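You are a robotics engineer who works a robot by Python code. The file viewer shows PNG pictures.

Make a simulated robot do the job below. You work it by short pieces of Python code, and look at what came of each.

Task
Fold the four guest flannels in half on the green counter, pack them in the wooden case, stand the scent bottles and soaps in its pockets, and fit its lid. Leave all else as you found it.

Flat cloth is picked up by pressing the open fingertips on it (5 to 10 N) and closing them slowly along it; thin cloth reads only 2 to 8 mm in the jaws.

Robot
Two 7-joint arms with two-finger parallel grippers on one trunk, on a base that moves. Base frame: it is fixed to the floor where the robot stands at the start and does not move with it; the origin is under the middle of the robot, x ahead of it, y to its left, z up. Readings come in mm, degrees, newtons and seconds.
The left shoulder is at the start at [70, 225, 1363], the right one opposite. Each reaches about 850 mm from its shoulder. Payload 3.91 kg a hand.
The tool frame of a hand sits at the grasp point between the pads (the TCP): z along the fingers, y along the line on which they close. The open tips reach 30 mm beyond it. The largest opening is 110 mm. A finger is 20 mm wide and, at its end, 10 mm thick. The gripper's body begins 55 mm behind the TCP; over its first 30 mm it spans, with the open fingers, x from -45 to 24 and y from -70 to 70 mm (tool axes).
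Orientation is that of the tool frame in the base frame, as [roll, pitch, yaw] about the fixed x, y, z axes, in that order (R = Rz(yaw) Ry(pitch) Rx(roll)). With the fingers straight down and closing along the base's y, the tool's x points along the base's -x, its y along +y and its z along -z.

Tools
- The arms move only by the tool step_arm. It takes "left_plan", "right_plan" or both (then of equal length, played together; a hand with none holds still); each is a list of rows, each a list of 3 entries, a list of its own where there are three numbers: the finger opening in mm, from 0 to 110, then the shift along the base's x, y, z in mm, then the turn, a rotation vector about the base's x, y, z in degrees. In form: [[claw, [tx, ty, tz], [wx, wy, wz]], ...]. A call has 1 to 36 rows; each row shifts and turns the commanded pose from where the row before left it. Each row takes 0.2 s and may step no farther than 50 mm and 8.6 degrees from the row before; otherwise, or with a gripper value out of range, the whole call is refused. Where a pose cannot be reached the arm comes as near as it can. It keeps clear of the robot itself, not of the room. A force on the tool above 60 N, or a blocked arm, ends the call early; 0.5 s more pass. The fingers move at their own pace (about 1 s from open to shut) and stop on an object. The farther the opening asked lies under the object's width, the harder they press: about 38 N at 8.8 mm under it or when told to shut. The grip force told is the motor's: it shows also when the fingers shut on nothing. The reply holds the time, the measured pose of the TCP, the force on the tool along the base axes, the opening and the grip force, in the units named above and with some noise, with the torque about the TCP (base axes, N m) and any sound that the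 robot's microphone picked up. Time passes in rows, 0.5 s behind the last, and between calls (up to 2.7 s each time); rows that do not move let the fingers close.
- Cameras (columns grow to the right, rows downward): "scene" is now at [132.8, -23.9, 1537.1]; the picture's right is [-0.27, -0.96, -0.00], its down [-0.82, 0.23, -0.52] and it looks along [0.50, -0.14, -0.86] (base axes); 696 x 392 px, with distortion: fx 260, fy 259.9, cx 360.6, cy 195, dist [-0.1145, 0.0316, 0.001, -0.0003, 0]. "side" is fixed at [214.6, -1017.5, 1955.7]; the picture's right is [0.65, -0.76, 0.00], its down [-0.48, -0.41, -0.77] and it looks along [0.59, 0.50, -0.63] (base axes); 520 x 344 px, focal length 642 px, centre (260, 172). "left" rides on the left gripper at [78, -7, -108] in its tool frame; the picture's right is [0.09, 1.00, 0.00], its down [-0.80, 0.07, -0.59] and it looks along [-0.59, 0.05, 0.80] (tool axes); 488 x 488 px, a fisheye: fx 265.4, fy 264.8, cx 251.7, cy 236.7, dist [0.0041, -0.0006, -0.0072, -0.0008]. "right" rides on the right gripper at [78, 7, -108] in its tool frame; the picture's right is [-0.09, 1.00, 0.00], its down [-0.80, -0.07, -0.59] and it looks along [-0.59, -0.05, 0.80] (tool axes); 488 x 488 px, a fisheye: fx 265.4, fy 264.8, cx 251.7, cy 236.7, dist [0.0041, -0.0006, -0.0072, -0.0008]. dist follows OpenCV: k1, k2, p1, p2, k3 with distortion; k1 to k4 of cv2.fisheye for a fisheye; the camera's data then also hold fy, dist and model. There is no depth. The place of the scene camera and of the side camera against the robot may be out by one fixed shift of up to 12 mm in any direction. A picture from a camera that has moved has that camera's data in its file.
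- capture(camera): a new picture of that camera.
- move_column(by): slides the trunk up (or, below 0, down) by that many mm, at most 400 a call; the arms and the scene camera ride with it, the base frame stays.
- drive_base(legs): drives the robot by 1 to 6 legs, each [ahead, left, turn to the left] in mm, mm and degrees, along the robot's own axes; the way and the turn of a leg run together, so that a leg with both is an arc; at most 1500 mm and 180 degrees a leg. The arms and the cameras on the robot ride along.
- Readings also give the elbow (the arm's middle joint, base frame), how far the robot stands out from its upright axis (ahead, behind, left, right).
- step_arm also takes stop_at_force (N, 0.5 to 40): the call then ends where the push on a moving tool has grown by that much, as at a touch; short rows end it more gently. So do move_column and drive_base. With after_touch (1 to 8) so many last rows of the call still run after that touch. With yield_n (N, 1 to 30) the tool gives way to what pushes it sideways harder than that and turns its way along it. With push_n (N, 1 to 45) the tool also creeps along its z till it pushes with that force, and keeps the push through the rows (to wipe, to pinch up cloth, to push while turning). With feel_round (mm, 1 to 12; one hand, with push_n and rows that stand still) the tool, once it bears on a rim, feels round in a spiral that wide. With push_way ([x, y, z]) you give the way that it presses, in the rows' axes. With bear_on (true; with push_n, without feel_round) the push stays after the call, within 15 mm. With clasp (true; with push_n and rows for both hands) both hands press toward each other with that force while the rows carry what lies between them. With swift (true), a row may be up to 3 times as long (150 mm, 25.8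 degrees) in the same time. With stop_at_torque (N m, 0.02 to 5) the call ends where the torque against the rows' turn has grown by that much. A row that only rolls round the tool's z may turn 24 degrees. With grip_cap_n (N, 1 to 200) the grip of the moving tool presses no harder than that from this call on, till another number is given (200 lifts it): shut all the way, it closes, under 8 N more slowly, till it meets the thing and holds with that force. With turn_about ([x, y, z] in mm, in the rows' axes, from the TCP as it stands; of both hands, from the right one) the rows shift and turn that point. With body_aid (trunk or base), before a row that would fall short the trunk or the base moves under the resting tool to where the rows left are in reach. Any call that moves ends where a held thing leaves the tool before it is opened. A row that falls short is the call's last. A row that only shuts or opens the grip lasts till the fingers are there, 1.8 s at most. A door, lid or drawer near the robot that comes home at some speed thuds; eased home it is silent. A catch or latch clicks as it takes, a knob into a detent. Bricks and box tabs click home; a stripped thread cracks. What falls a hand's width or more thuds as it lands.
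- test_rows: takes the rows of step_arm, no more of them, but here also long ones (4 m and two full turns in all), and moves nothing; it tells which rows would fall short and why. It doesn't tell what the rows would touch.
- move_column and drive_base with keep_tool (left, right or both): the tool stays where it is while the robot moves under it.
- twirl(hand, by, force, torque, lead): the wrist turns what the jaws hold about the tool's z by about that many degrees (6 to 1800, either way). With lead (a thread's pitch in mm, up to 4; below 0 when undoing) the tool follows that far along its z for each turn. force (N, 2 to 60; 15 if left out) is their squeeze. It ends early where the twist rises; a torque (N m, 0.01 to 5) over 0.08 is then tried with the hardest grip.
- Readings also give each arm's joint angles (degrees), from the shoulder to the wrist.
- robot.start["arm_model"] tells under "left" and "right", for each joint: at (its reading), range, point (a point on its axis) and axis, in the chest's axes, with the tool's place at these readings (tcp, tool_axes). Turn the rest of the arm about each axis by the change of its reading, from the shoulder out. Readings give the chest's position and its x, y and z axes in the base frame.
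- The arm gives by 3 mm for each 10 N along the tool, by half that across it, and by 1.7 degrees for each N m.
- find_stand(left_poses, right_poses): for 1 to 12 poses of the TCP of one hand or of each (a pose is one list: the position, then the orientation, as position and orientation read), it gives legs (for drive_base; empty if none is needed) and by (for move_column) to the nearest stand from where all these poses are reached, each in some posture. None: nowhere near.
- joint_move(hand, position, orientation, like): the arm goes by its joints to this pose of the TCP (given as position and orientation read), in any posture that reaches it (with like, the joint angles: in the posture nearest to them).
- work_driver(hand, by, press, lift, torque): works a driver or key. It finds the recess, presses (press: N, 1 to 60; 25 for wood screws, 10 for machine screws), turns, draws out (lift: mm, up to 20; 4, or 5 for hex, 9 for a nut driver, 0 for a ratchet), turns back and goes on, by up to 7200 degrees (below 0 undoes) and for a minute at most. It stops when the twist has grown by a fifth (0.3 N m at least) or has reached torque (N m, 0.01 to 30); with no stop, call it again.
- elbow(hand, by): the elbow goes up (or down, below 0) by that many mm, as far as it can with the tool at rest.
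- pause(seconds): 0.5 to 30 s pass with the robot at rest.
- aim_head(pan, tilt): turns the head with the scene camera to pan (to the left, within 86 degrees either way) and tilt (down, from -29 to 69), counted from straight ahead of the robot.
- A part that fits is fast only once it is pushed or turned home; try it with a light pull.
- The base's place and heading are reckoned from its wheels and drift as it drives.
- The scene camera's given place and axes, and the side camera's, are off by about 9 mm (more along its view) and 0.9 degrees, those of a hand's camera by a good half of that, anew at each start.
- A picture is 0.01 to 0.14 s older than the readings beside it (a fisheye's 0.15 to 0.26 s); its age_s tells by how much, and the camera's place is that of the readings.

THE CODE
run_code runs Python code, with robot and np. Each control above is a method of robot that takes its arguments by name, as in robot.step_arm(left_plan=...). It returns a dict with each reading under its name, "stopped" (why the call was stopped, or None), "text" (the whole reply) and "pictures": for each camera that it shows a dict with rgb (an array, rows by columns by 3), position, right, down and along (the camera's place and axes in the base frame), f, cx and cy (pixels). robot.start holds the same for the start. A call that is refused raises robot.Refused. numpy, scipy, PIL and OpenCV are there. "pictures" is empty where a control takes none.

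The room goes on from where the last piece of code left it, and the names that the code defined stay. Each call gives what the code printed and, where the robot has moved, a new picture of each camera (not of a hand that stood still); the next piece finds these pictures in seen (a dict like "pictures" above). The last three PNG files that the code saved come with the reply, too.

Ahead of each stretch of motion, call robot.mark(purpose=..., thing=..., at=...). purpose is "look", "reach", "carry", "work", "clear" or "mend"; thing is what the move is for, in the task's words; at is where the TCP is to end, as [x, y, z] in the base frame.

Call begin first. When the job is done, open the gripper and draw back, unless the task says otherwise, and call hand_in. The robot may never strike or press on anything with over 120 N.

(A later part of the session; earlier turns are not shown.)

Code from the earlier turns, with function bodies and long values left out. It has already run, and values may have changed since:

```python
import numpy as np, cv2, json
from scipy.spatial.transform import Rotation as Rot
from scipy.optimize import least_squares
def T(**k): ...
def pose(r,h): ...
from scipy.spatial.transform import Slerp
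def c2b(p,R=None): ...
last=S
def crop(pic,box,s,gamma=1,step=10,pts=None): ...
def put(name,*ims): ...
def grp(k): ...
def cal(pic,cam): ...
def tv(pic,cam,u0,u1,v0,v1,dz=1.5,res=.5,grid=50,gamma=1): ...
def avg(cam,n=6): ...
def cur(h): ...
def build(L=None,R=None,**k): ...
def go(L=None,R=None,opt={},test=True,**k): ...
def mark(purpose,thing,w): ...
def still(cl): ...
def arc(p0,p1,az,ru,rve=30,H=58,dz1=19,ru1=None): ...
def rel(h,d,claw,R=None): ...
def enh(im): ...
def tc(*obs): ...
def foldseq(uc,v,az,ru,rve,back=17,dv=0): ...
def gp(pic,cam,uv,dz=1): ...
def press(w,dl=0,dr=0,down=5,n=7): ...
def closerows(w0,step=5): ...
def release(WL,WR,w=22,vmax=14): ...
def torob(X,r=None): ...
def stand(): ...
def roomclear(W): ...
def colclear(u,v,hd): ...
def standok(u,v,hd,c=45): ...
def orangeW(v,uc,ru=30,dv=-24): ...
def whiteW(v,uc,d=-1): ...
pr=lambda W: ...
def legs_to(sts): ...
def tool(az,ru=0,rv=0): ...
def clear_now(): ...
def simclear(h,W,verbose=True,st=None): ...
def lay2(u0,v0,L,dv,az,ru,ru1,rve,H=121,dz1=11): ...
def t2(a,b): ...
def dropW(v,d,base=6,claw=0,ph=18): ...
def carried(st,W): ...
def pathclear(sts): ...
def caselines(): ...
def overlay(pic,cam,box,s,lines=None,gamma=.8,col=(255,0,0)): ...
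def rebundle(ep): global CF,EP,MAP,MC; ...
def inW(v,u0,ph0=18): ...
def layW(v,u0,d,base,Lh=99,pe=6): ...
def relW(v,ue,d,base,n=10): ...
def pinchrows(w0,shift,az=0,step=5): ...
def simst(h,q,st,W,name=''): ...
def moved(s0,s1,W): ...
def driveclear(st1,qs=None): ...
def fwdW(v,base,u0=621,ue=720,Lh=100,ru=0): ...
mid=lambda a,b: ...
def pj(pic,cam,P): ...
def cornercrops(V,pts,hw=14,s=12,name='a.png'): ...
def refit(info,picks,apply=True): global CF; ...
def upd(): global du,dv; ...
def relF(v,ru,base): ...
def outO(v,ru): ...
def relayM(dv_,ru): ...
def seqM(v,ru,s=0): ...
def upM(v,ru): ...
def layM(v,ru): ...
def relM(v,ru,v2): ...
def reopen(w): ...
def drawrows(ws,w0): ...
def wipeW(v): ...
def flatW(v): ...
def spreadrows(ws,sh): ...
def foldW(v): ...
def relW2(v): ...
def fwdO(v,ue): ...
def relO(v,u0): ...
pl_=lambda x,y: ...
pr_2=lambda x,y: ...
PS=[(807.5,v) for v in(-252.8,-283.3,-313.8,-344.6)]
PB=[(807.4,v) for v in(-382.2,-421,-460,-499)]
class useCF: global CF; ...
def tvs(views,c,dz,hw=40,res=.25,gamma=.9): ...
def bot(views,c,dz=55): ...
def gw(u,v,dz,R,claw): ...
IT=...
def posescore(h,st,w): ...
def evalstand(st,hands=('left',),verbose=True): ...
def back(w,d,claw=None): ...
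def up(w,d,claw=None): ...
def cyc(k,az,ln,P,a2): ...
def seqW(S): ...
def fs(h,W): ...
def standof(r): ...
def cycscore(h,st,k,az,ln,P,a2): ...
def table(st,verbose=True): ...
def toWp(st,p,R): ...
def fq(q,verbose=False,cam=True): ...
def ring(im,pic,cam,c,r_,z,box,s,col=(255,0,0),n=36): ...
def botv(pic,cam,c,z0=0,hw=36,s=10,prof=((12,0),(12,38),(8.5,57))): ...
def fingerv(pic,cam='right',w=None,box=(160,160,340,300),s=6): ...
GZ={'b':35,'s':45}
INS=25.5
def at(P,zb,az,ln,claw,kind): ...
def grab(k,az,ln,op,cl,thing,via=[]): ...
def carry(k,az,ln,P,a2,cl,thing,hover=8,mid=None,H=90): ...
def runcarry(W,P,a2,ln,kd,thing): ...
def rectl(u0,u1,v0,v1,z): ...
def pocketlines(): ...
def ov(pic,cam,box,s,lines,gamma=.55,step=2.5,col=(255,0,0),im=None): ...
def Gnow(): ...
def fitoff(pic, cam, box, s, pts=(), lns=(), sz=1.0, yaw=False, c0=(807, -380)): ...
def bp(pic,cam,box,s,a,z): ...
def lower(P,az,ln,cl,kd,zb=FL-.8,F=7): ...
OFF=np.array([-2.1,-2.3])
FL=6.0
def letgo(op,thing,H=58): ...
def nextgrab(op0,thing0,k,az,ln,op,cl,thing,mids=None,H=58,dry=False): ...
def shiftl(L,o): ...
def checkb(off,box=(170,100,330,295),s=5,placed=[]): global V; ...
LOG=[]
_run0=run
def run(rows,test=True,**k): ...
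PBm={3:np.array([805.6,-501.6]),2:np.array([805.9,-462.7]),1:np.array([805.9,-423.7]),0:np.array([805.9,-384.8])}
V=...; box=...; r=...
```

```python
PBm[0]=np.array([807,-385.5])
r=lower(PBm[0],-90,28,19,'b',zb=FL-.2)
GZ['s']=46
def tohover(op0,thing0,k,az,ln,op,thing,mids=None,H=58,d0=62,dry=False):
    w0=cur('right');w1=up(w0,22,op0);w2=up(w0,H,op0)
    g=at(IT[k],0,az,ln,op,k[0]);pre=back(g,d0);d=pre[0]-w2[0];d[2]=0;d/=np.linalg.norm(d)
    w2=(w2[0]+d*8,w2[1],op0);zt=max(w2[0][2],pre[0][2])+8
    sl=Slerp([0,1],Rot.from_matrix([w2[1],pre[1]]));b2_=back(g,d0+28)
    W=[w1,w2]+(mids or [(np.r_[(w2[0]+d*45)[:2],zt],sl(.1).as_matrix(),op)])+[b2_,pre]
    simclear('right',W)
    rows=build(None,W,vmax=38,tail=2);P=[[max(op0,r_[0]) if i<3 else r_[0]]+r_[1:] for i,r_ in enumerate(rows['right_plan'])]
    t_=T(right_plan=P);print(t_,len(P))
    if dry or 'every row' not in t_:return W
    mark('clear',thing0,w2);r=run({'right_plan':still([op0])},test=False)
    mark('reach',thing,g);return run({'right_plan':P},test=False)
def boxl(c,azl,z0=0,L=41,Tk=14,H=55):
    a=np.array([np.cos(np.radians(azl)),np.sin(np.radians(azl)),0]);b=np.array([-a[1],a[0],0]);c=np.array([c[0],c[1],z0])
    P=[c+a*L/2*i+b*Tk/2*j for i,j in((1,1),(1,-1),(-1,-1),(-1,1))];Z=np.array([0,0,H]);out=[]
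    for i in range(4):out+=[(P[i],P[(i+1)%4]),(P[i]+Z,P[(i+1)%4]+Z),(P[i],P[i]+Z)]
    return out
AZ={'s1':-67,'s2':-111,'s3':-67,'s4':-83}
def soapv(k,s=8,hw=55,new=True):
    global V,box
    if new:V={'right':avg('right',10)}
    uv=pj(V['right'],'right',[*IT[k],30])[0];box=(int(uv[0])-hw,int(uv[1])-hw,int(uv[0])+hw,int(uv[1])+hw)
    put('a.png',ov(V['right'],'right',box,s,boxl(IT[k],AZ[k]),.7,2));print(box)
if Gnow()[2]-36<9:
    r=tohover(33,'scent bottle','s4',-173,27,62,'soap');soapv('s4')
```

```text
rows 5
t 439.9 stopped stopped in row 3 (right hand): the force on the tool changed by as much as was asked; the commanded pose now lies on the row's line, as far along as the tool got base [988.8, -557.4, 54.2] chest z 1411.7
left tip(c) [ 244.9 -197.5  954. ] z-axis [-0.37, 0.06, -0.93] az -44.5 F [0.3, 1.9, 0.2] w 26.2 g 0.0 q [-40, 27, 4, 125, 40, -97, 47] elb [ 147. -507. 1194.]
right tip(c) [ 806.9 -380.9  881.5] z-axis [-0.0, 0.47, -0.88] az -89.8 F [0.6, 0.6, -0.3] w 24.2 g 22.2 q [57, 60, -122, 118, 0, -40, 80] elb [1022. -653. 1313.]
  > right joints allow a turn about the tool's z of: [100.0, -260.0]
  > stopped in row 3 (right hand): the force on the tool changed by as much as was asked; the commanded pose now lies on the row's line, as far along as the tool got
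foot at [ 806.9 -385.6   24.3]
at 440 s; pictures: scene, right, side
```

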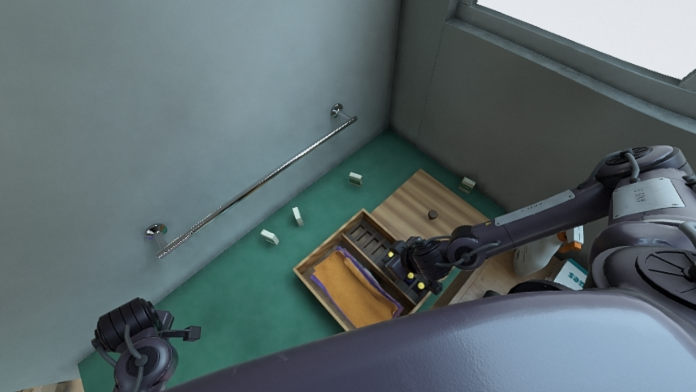

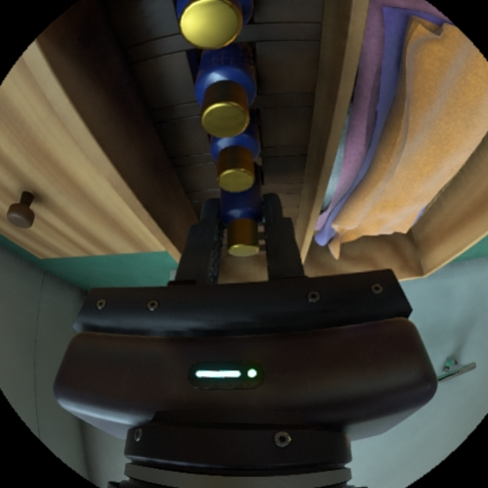

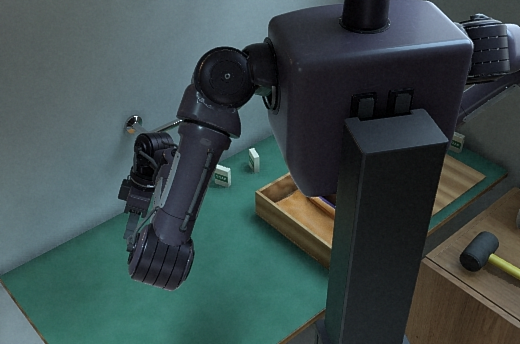

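```python
print(last['text'][:600])
Vh=V;V={'right':avg('right',14),'scene':avg('scene',6)};G=Gnow();print(G)
box=(205,140,285,265);s=9
ims=[]
for pic,Gz in((Vh['right'],np.array([806.5,-384.3,69.5])),(V['right'],G)):
    im=ov(pic,'right',box,s,rectl(792.5,822,-400.3,-371,INS),.4)
    for r_,z in((12.2,0),(12.2,37),(8.5,56)):ring(im,pic,'right',Gz,r_,Gz[2]-35.4+z,box,s,(0,255,0))
    ims.append(im)
put('a.png',*ims)
put('b.png',crop(V['scene'],(370,230,430,290),14,.7))
```

```text
time_s: 439.9
left_position: [793.3, -123.9, 981.8]
left_orientation: [167.3, 18.5, -51.7]
left_contact_force: [0.3, 1.9, 0.2]
left_torque: [-0.12, 0.03, 0.07]
left_gripper_width: 26.2
left_grip_force: 0.0
left_joint angles: [-39.6, 27.1, 4.4, 124.9, 40.4, -97.1, 47.4]
left_elbow: [646.0, -415.0, 1194.0]
right_position: [1315.2, -387.1, 908.0]
right_orientation: [-180.0, 27.9, -97.0]
right_contact_force: [0.6, 0.6, -0.3]
right_torque: [-0.06, -0.06, 0.01]
right_gripper_width: 24.2
right_grip_force: 22.2
right_joint angles: [56.9, 59.9, -122.0, 117.6, 0.2, -40.4, 80.0]
right_elbow: [1496.0, -67
[ 806.9 -385.6   60.3]
at 440 s; pictures: a.png, b.png
```

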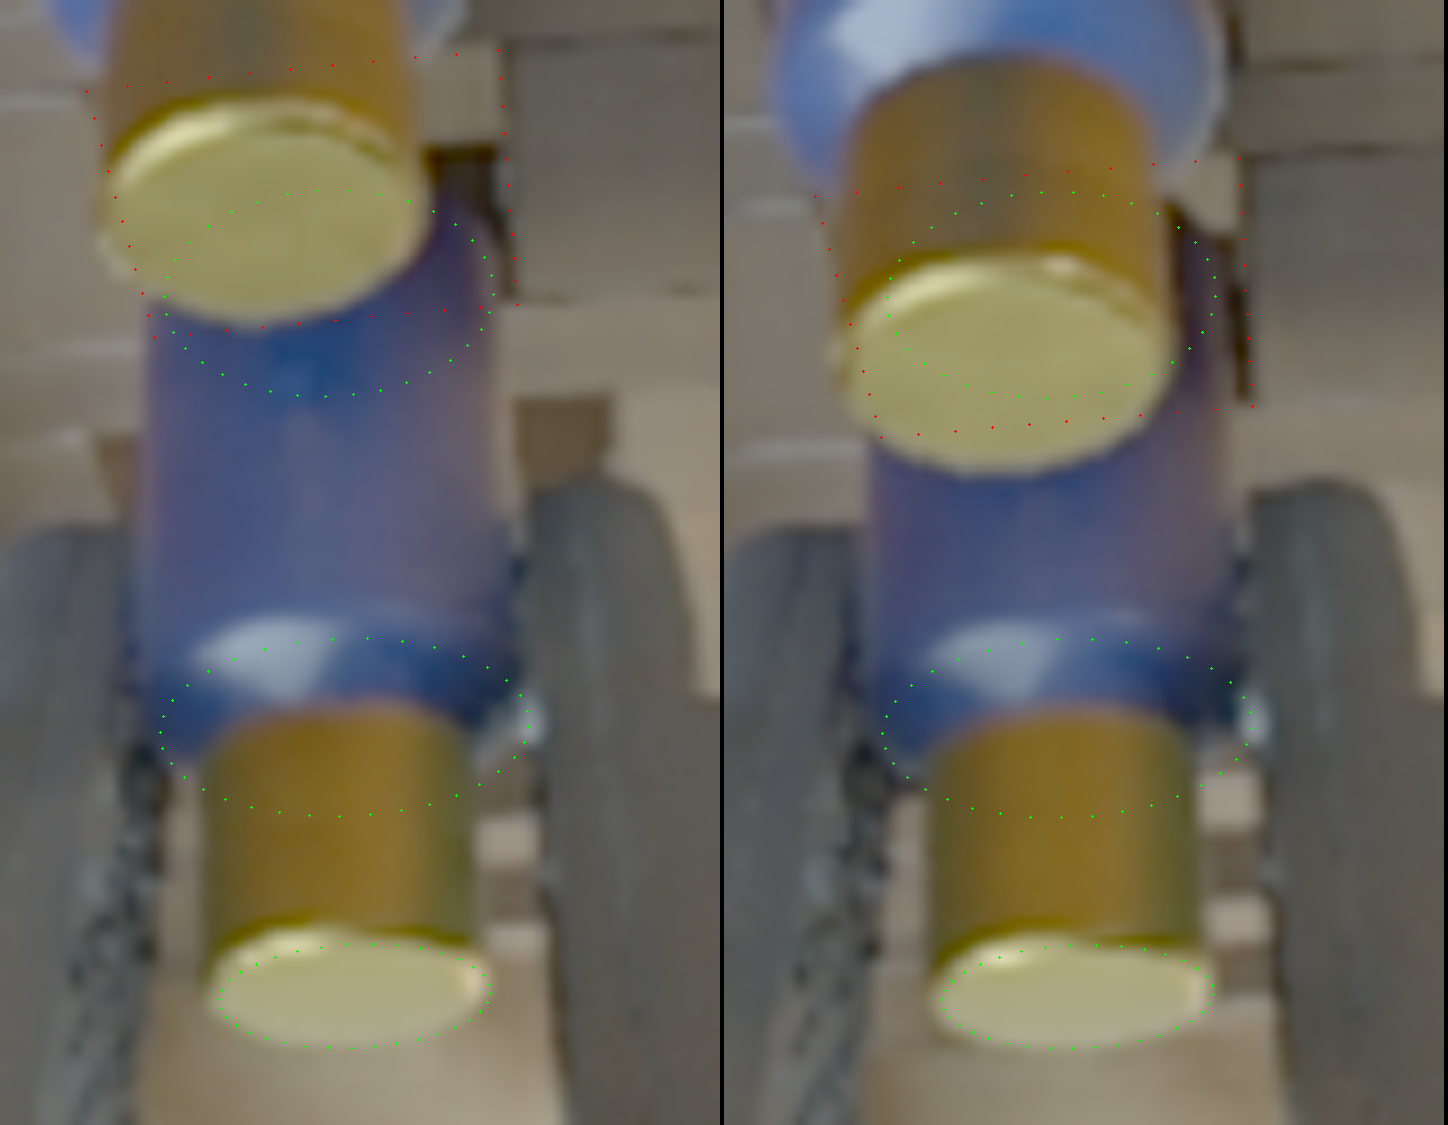

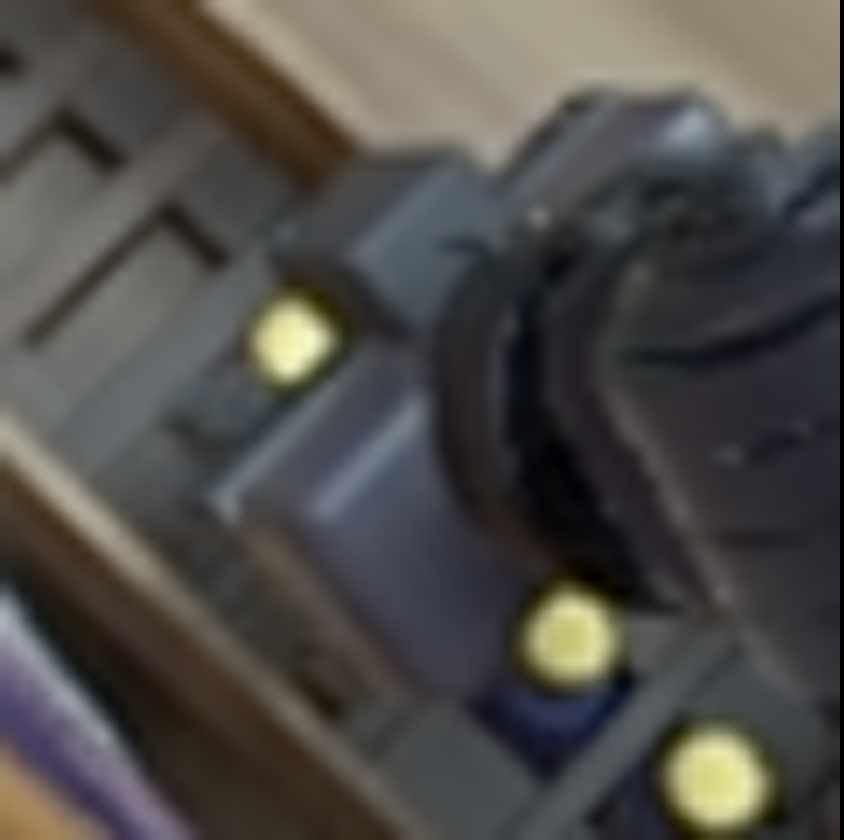

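```python
PBm[0]=np.array([807.2,-383.4]);GZ['b']=35.2
mark('carry','scent bottle',at(PBm[0],FL,-90,28,19,'b'))
W=[at(PBm[0],26.5,-90,28,19,'b'),at(PBm[0],19,-90,28,19,'b'),at(PBm[0],FL-.3,-90,28,19,'b')]
rows=[[19,(c2b(W[0][0])-pose(last,'right')[0]).round(2).tolist(),[0,0,0]]]+[[19,[0,0,-5.2],[0,0,0]]]*4
r=run({'right_plan':rows},stop_at_force=7);print(Gnow()-[0,0,35.2])
```

```text
t 441.3 stopped None base [988.8, -557.3, 54.2] chest z 1411.8
left tip(c) [ 244.4 -197.6  954. ] z-axis [-0.37, 0.06, -0.93] az -44.5 F [0.1, 1.9, 0.2] w 26.2 g 0.1 q [-40, 27, 4, 125, 40, -97, 47] elb [ 147. -507. 1194.]
right tip(c) [ 807.4 -378.   861.9] z-axis [-0.0, 0.47, -0.88] az -89.8 F [-0.2, 3.0, -1.4] w 24.2 g 22.4 q [55, 57, -122, 114, 3, -39, 79] elb [1017. -644. 1302.]
  > right joints allow a turn about the tool's z of: [110.0, -260.0]
[ 807.5 -382.7    5.6]
at 441 s; pictures: scene, right, side
```

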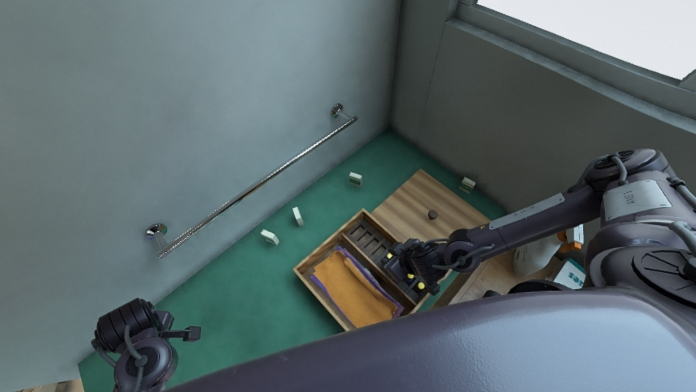

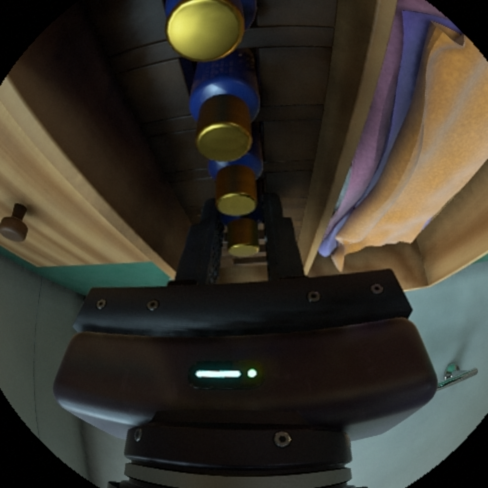

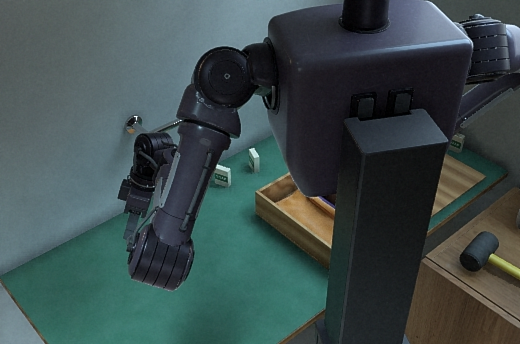

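```python
r=tohover(33,'scent bottle','s4',-173,27,62,'soap');soapv('s4')
```

```text
right wall,rail,back,counter [330. 270.  56.  96.] err 0.0 q [ 55.  65. -86.  81. -49. -34. 153.]
every row is in reach 18
t 442.1 stopped None base [988.8, -557.4, 54.2] chest z 1411.8
left tip(c) [ 244.5 -198.   954.1] z-axis [-0.37, 0.06, -0.93] az -44.5 F [0.3, 2.0, 0.1] w 26.2 g 0.0 q [-40, 27, 4, 125, 40, -97, 47] elb [ 147. -507. 1194.]
right tip(c) [ 807.1 -379.9  862.3] z-axis [-0.0, 0.47, -0.88] az -89.9 F [-0.2, 0.6, -0.7] w 33.4 g 0.1 q [55, 58, -122, 114, 3, -39, 79] elb [1017. -645. 1302.]
  > right joints allow a turn about the tool's z of: [110.0, -260.0]
t 446.5 stopped None base [988.8, -557.4, 54.2] chest z 1411.5
left tip(c) [ 245.1 -198.1  954.4] z-axis [-0.37, 0.06, -0.93] az -44.5 F [-0.1, 1.8, 0.5] w 26.2 g 0.0 q [-40, 27, 4, 125, 40, -97, 47] elb [ 147. -508. 1194.]
right tip(c) [1173.9 -402.9  922.4] z-axis [0.45, 0.06, -0.89] az -172.9 F [0.9, -0.3, 0.0] w 62.3 g 0.0 q [68, 66, -104, 84, -46, -31, 160] elb [1032. -662. 1355.]
  > right joints allow a turn about the tool's z of: [20.0, -350.0]
(189, 107, 299, 217)
at 447 s; pictures: scene, right, side, a.png
```

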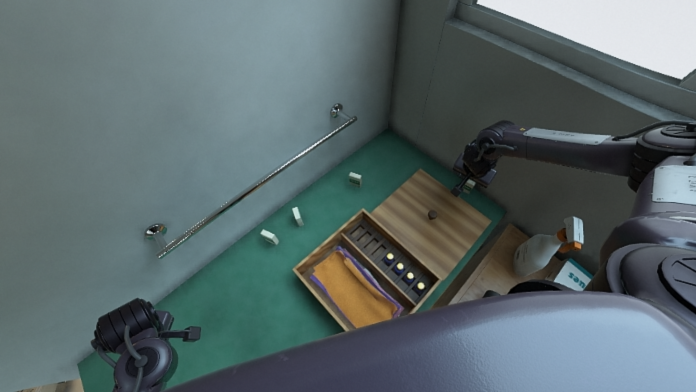

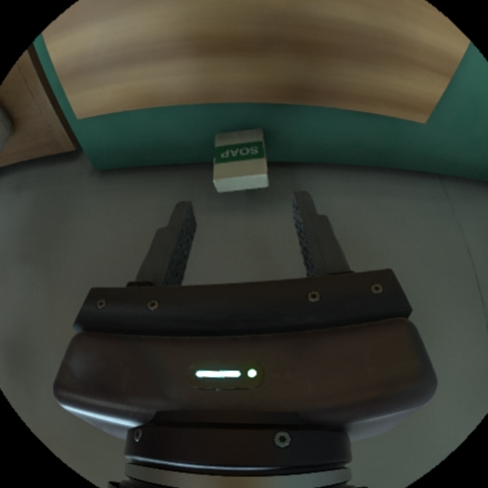

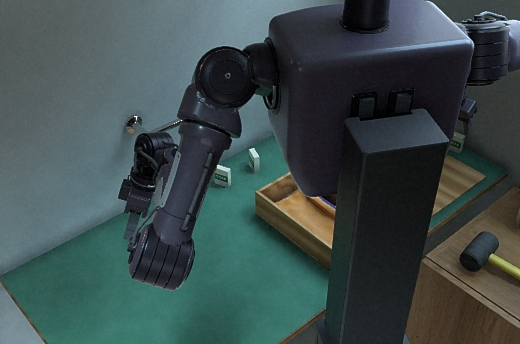

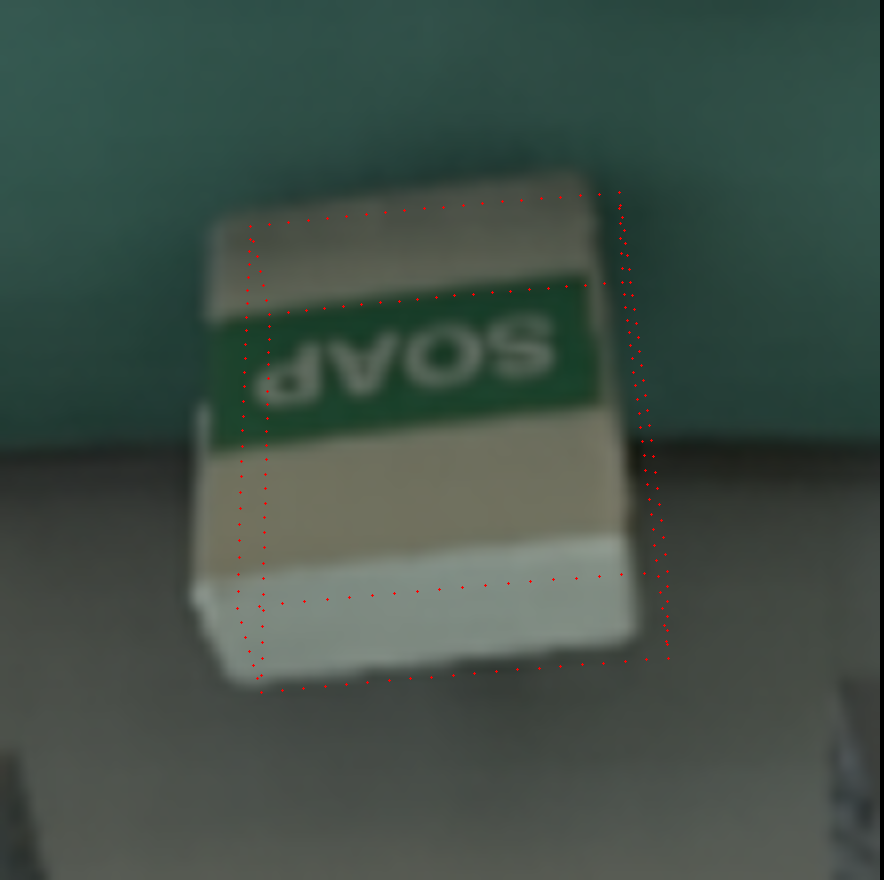

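```python
DIM=[41,14,55]
def soapfit(k,pic,box,s,picks,sd=(1,1,1.5),cam='right'):
    # picks: [((i,j,top),(x,y))], i along the long axis, j across
    def corner(x,i,j,tp):
        a=np.array([np.cos(np.radians(x[2])),np.sin(np.radians(x[2])),0]);b=np.array([-a[1],a[0],0]);return np.array([x[0],x[1],x[5]*tp])+a*x[3]/2*i+b*x[4]/2*j
    x0=np.r_[IT[k],AZ[k],DIM];out=[]
    pk=[]
    for c,a in picks:
        p_=np.array([a[0]/s-.5+box[0],a[1]/s-.5+box[1]]);pk.append((c,p_))
    def res(x):return np.r_[np.concatenate([pj(pic,cam,corner(x,*c))[0]-p_ for c,p_ in pk]),(x[3:]-DIM)/sd*.4]
    r=least_squares(res,x0);print(k,r.x.round(1),'res',res(r.x).round(1));return r.x
def cornersof(k,pic,box,s):
    x=np.r_[IT[k],AZ[k],DIM];a=np.array([np.cos(np.radians(x[2])),np.sin(np.radians(x[2])),0]);b=np.array([-a[1],a[0],0])
    for tp in(0,1):
        for i in(1,-1):
            for j in(1,-1):print((i,j,tp),((pj(pic,'right',np.array([x[0],x[1],x[5]*tp])+a*x[3]/2*i+b*x[4]/2*j)[0]-box[:2]+.5)*s).round(),end='; ')
    print()
cornersof('s4',V['right'],box,8)
x=soapfit('s4',V['right'],box,8,[((1,-1,0),(212,218)),((-1,-1,0),(590,172)),((1,-1,1),(190,586)),((-1,-1,1),(632,535)),((1,1,1),(226,690)),((-1,1,1),(640,641))])
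put('a.png',tv(V['right'],'right',1060,1180,-560,-200,dz=9.4,res=.25,grid=20,gamma=.6));Vs4=V
```

```text
(1, 1, 0) [270. 314.]; (1, -1, 0) [251. 227.]; (-1, 1, 0) [623. 283.]; (-1, -1, 0) [619. 193.]; (1, 1, 1) [262. 692.]; (1, -1, 1) [238. 608.]; (-1, 1, 1) [668. 658.]; (-1, -1, 1) [667. 571.]; 
s4 [1196.7 -402.6  -80.8   42.    16.2   53.6] res [-0.2 -0.  -0.1 -0.2  0.1  0.3 -0.1  0.4  0.2 -0.6  0.1 -0.   0.4  0.9 -0.4]
at 447 s; pictures: a.png
```

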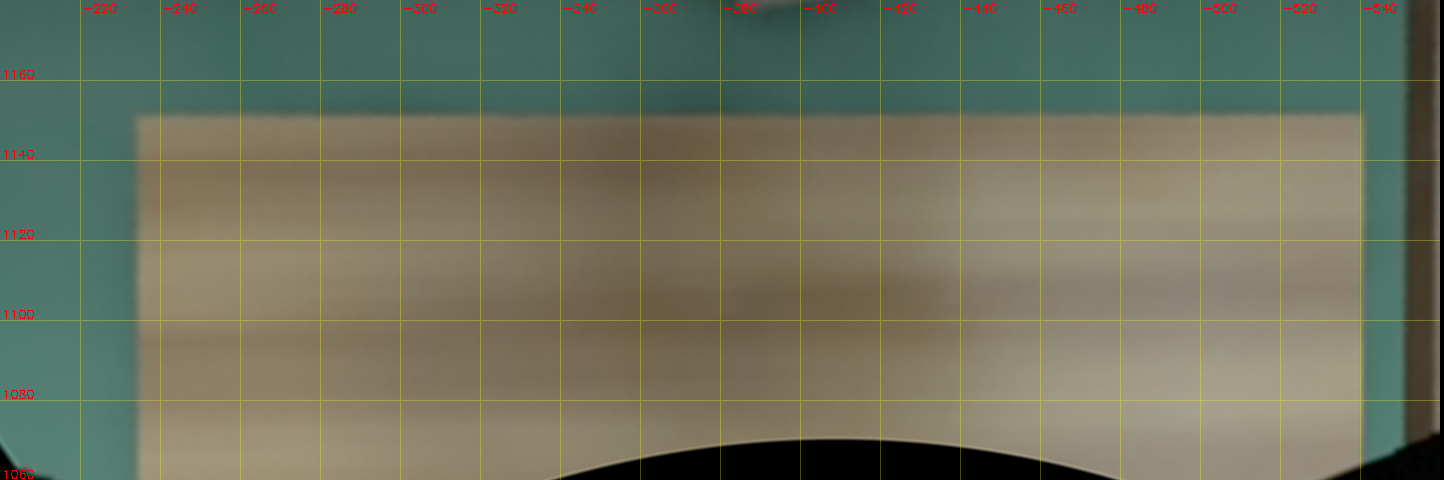

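```python
IT['s4']=(1196.7,-402.6);AZ['s4']=-80.8;DIM=[41.5,15.7,54];GZ['s']=44
PSm={i:np.array([807.8,PS[i][1]-v_]) for i,v_ in enumerate((2.2,2.5,2.8,3.1))};print(PSm)
g=grab('s4',-170.8,27,56,36,'soap')
Gg=Gnow();print('G at grip',Gg)
w=last['right_gripper_width']
if 38<w<44:
    p0=np.array(IT['s4']);P=PSm[0];d=(P-p0)/np.linalg.norm(P-p0)
    W=[at(p0+d*3,22,-170.8,27,36,'s'),at(p0+d*30,62,-168,27,36,'s'),at(p0+d*130,92,-148,27,36,'s'),at(P-d*60+[0,-4],92,-94,27,36,'s'),at(P+[3,-4],72,-90,27,36,'s'),at(P,50,-90,27,36,'s'),at(P,INS+7,-90,27,36,'s')]
    r=runcarry(W,P,-90,27,'s','soap')
```

```text
{0: array([ 807.8, -255. ]), 1: array([ 807.8, -285.8]), 2: array([ 807.8, -316.6]), 3: array([ 807.8, -347.7])}
t 448.5 stopped None base [988.8, -557.4, 54.2] chest z 1411.5
left tip(c) [ 245.2 -198.2  954.4] z-axis [-0.37, 0.06, -0.93] az -44.5 F [0.3, 1.9, 1.0] w 26.2 g 0.1 q [-40, 27, 4, 125, 40, -97, 47] elb [ 147. -508. 1194.]
right tip(c) [1201.4 -402.5  864.7] z-axis [0.44, 0.07, -0.89] az -171.1 F [0.8, -0.6, -0.4] w 41.0 g 21.9 q [62, 59, -105, 70, -36, -25, 153] elb [1026. -635. 1326.]
  > right joints allow a turn about the tool's z of: [290.0, -340.0]
G at grip [1196.9 -403.1   43.6]
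right wall,rail,back,counter [251. 187.  26. 102.] err 0.0 q [ 55.  45. -98. 101. -29. -36.  95.]
rows 20
t 453.3 stopped None base [988.8, -557.4, 54.2] chest z 1412.3
left tip(c) [ 244.3 -197.6  954. ] z-axis [-0.37, 0.06, -0.93] az -44.5 F [-0.5, 2.0, 1.5] w 26.2 g 0.1 q [-40, 27, 4, 125, 40, -97, 47] elb [ 147. -508. 1195.]
right tip(c) [ 807.5 -249.4  897.9] z-axis [-0.0, 0.46, -0.89] az -89.5 F [-0.5, -0.4, 0.0] w 41.0 g 22.7 q [66, 43, -112, 103, -25, -35, 102] elb [1003. -555. 1310.]
  > right joints allow a turn about the tool's z of: [190.0, -300.0]
at 453 s; pictures: scene, right, side
```

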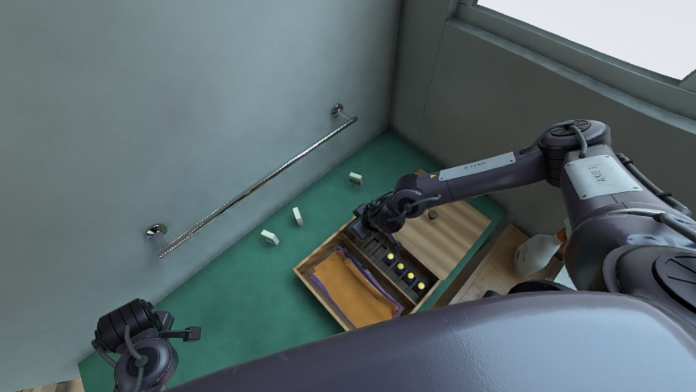

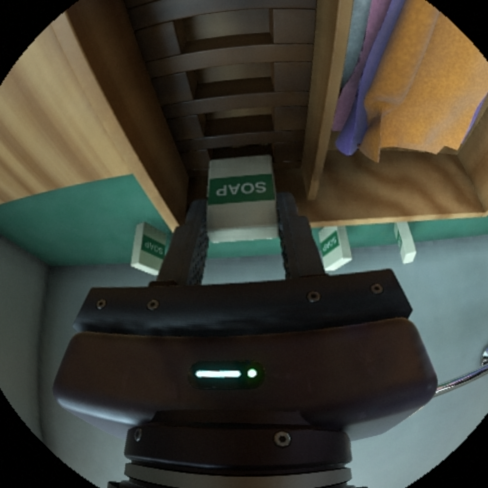

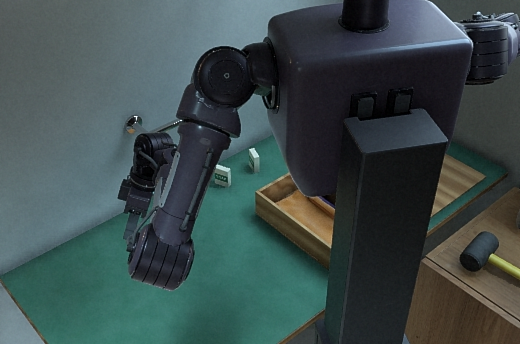

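```python
V={'right':avg('right',16)};VS1=V;G=Gnow();print(G)
box=(190,125,295,255);s=9
im=ov(V['right'],'right',box,s,boxl(G,0,G[2]-43.6,41.3,15.7,54),.45,2,(0,255,0))
put('a.png',im)
put('b.png',tv(V['right'],'right',775,840,-375,-235,dz=INS,res=.1,grid=10,gamma=.45))
```

```text
[ 807.6 -254.    76.7]
at 453 s; pictures: a.png, b.png
```

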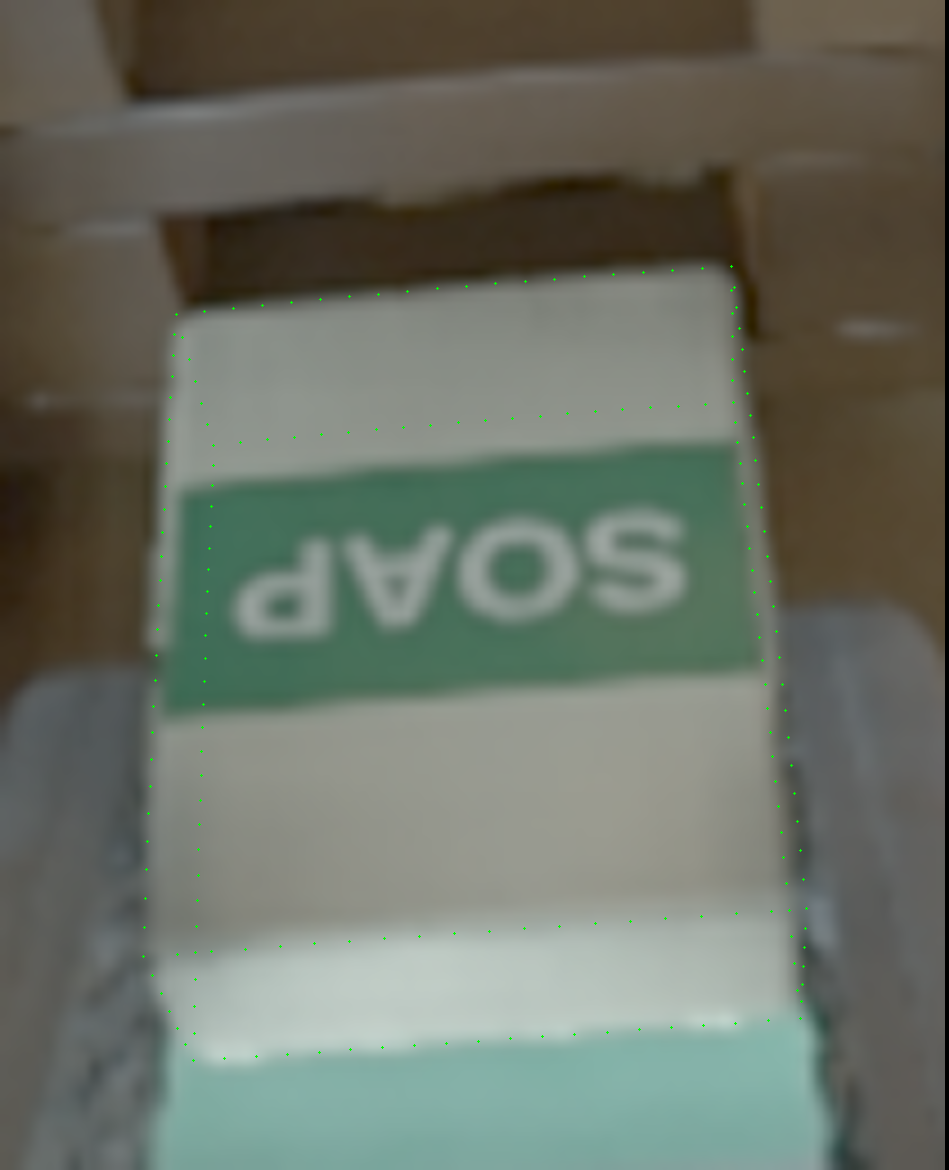

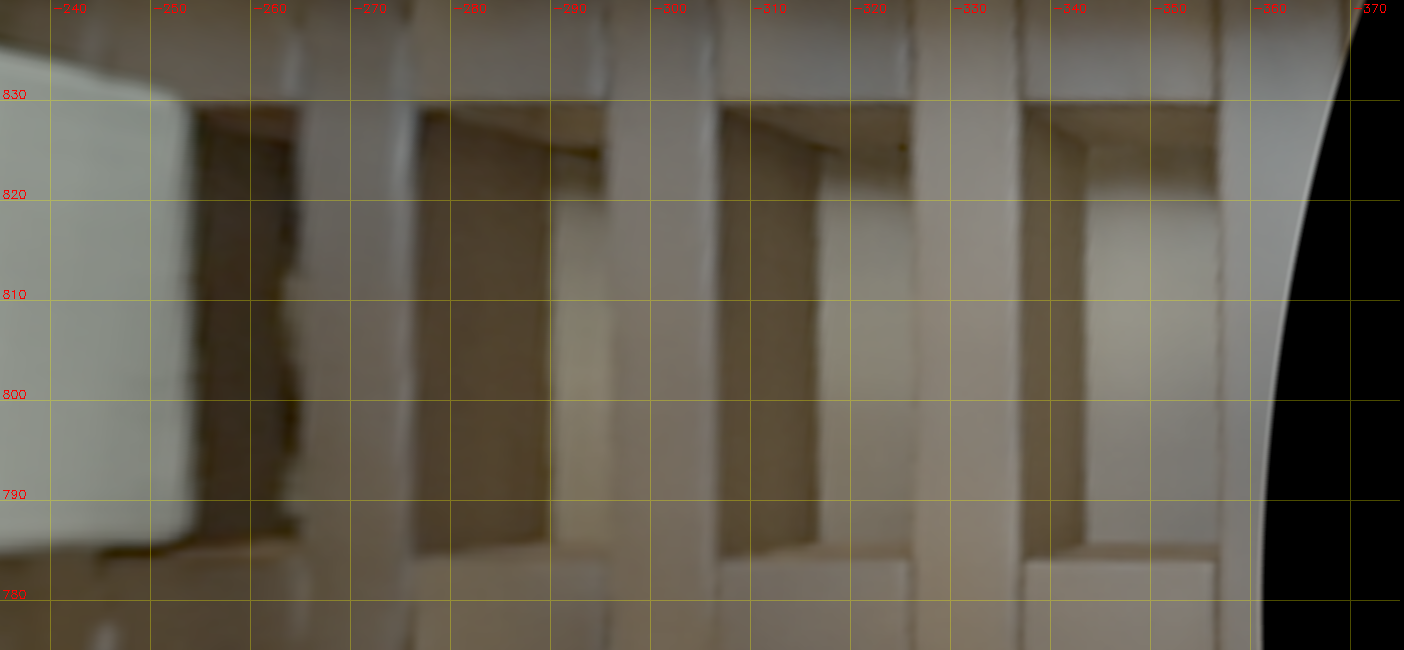

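```python
PSm={0:np.array([807.0,-254.1]),1:np.array([806.9,-285.5]),2:np.array([806.9,-316.1]),3:np.array([806.9,-346.8])}
def lower2(P,cl,gz,zb=FL-.3,F=7):
    G=Gnow();z0=G[2]-gz;d=c2b([P[0],P[1],0])-c2b([G[0],G[1],0]);dz1=min(3,z0-INS-2);n=int(np.ceil((z0-dz1-zb)/5.5))
    rows=[[cl,[round(float(d[0]),2),round(float(d[1]),2),-round(float(dz1),2)],[0,0,0]]]+[[cl,[0,0,-round(float(z0-dz1-zb)/n,2)],[0,0,0]]]*n
    r=run({'right_plan':rows},stop_at_force=F);print('foot at',(Gnow()-[0,0,gz]).round(1));return r
r=lower2(PSm[0],36,43.6)
# the other soaps, from the last hover picture
ims=[]
for k in('s1','s2','s3'):
    uv=pj(VS1['right'],'right',[*IT[k],30])[0];bx=(int(uv[0])-28,int(uv[1])-28,int(uv[0])+28,int(uv[1])+28);ims.append(ov(VS1['right'],'right',bx,9,boxl(IT[k],AZ[k],0,41,15,54),.7,2));print(k,bx)
put('a.png',*ims)
```

```text
t 454.8 stopped None base [988.8, -557.4, 54.2] chest z 1411.9
left tip(c) [ 244.3 -197.6  953.9] z-axis [-0.37, 0.06, -0.93] az -44.5 F [-0.4, 2.1, 1.6] w 26.2 g 0.0 q [-40, 27, 4, 125, 40, -97, 47] elb [ 147. -508. 1194.]
right tip(c) [ 806.7 -249.9  871. ] z-axis [-0.0, 0.46, -0.89] az -89.5 F [1.0, -1.5, 0.0] w 41.0 g 22.3 q [64, 40, -115, 99, -20, -34, 100] elb [ 996. -548. 1299.]
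  > right joints allow a turn about the tool's z of: [190.0, -290.0]
foot at [ 806.7 -254.5    6.2]
s1 (376, 214, 432, 270)
s2 (306, 218, 362, 274)
s3 (120, 223, 176, 279)
at 455 s; pictures: scene, right, side, a.png
```

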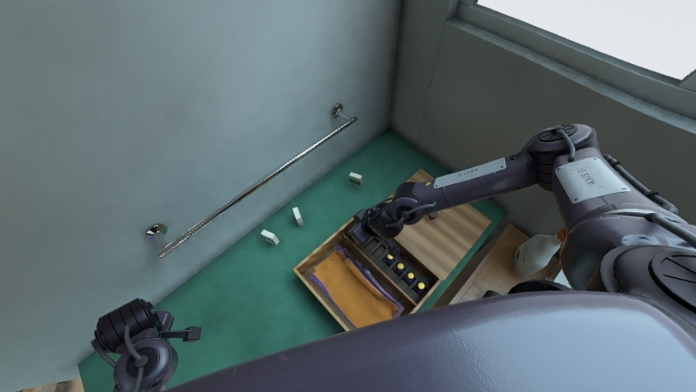

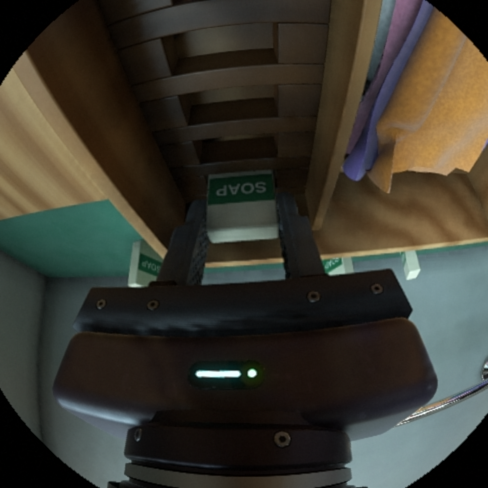

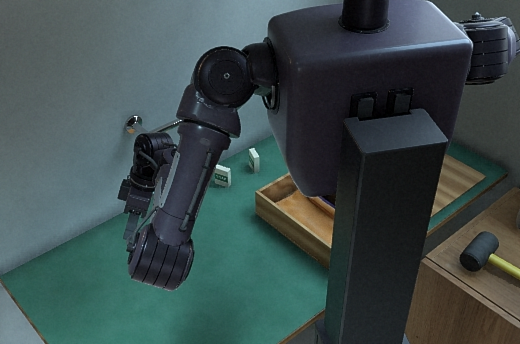

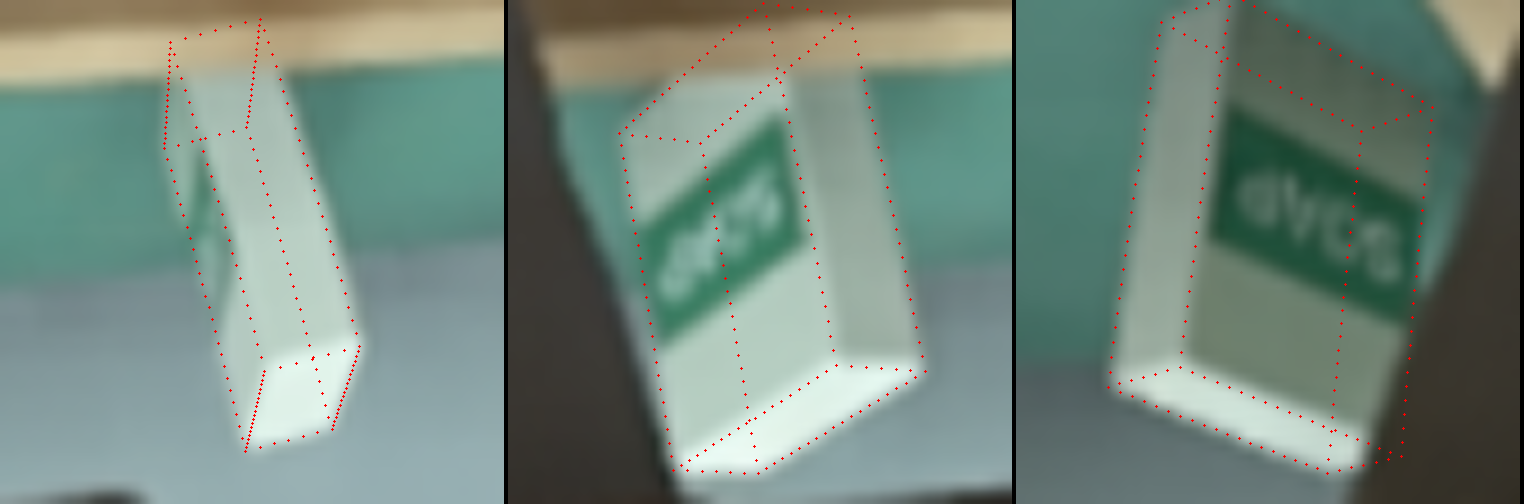

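```python
GZ['s']=49
def soapcarry(k,ln,P,cl):
    az=AZ[k];p0=np.array(IT[k]);e=np.array([np.cos(np.radians(az)),np.sin(np.radians(az))]);P=np.array(P,float);d=(P-p0)/np.linalg.norm(P-p0);L=np.linalg.norm(P-p0)
    return [at(p0+e*4,18,az,ln,cl,'s'),at(p0+e*14+d*24,60,az*.95,ln,cl,'s'),at(p0+d*L*.42+e*8,90,az*.7,ln,cl,'s'),at(P-d*L*.16,92,az*.15,ln,cl,'s'),at(P-d*2,76,0,ln,cl,'s'),at(P,56,0,ln,cl,'s'),at(P,INS+7,0,ln,cl,'s')]
W=nextgrab(46,'soap','s2',AZ['s2'],29,36,10,'soap',dry=True)
q=simst('right',last['right_joint angles'],stand(),[cur('right')]+W+soapcarry('s2',29,PSm[1],10))
r=nextgrab(46,'soap','s2',AZ['s2'],29,36,10,'soap')
w=last['right_gripper_width'];Gg=Gnow();print('G at grip',Gg)
if r and 12<w<18 and last['right_grip_force']>10:
    r=runcarry(soapcarry('s2',29,PSm[1],10),PSm[1],0,29,'s','soap')
```

```text
right wall,rail,back,counter [ 65.  38. 179. 102.] err 0.0 q [ 55.   1. -94.  56. -36. -43. 116.]
every row is in reach
 right wall,rail,back,counter [ 65.  38. 182. 102.] err 0.0 marg 15.0 q [ 57.  37. -86.  75. -65.   8.   5.]
right wall,rail,back,counter [ 65.  38. 179. 102.] err 0.0 q [ 55.   1. -94.  56. -36. -43. 116.]
every row is in reach
t 455.6 stopped None base [988.8, -557.4, 54.2] chest z 1411.9
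left tip(c) [ 244.2 -197.7  953.9] z-axis [-0.37, 0.06, -0.93] az -44.5 F [-0.5, 1.9, 1.4] w 26.2 g 0.1 q [-40, 27, 4, 125, 40, -97, 47] elb [ 147. -508. 1194.]
right tip(c) [ 807.6 -249.7  871.2] z-axis [-0.0, 0.46, -0.89] az -89.5 F [1.4, -1.7, 0.7] w 46.0 g 0.1 q [64, 40, -115, 99, -20, -34, 100] elb [ 996. -548. 1299.]
  > right joints allow a turn about the tool's z of: [190.0, -290.0]
t 459.6 stopped None base [988.8, -557.4, 54.2] chest z 1411.7
left tip(c) [ 243.7 -197.3  953.7] z-axis [-0.37, 0.06, -0.93] az -44.5 F [0.2, 1.3, 1.1] w 26.2 g 0.1 q [-40, 27, 4, 125, 40, -97, 48] elb [ 146. -508. 1195.]
right tip(c) [707.8 -81.  870.2] z-axis [0.17, 0.45, -0.88] az -111.2 F [-0.6, 0.3, -0.5] w 15.1 g 19.7 q [60, 0, -102, 57, -39, -39, 127] elb [ 842. -415. 1257.]
  > right joints allow a turn about the tool's z of: [140.0, -340.0]
G at grip [706.1 -85.5  49. ]
right wall,rail,back,counter [ 64.  46. 178. 103.] err 0.0 q [  72.   36. -112.   80.  -48.   20.   16.]
rows 22
t 464.7 stopped None base [988.8, -557.4, 54.2] chest z 1411.4
left tip(c) [ 244.3 -197.7  954. ] z-axis [-0.37, 0.06, -0.93] az -44.5 F [0.5, 1.6, 0.7] w 26.2 g 0.0 q [-40, 27, 4, 125, 40, -97, 47] elb [ 147. -508. 1194.]
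right tip(c) [ 802.4 -285.6  903. ] z-axis [-0.49, -0.0, -0.87] az -0.3 F [0.6, -1.4, -0.3] w 15.1 g 19.1 q [81, 34, -126, 84, -37, 23, 25] elb [ 994. -501. 1358.]
  > right joints allow a turn about the tool's z of: [170.0, -210.0]
at 465 s; pictures: scene, right, side
```

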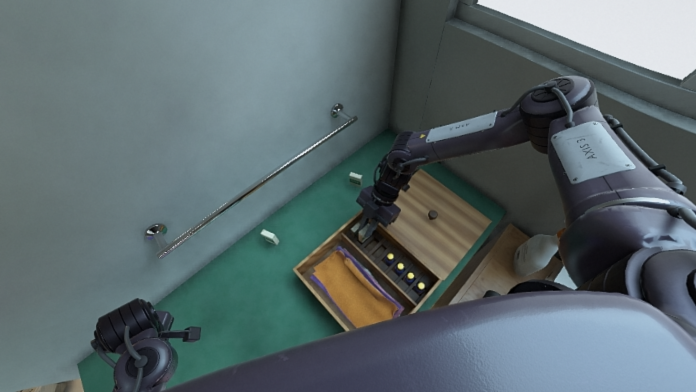

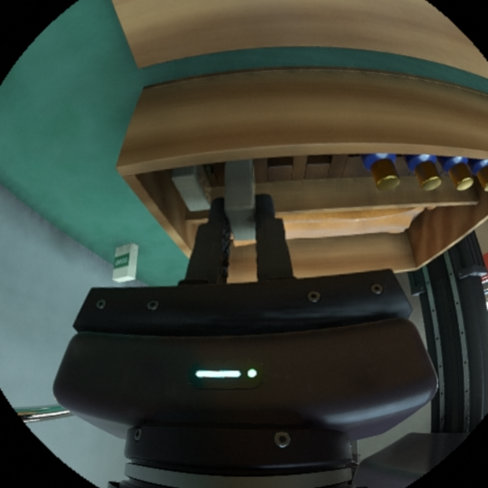

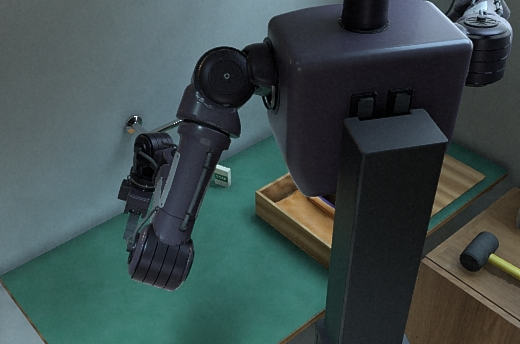

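```python
def soapcheck(gz,placed,s=9,box=(165,145,335,260)):
    global V
    V={'right':avg('right',16),'scene':avg('scene',6)};G=Gnow();print('G',G.round(1))
    L=[]
    for c in PSm.values():L+=rectl(c[0]-22.9,c[0]+22.9,c[1]-9.9,c[1]+9.9,INS)
    im=ov(V['right'],'right',box,s,L+shiftl(caselines()[:8],[-.5,-2.3]),.4,2)
    ov(V['right'],'right',box,s,boxl(G,0,G[2]-gz,41,15.1,54),step=2,col=(0,255,0),im=im)
    for c in placed:ov(V['right'],'right',box,s,boxl(c,0,FL,41,15.1,54),step=2,col=(0,255,255),im=im)
    put('a.png',im);put('b.png',tv(V['right'],'right',765,825,-370,-235,dz=INS,res=.1,grid=10,gamma=.4))
soapcheck(49,[(807.2,-254.4)]);VS2=V
```

```text
G [ 807.3 -285.6   81.7]
at 465 s; pictures: a.png, b.png
```

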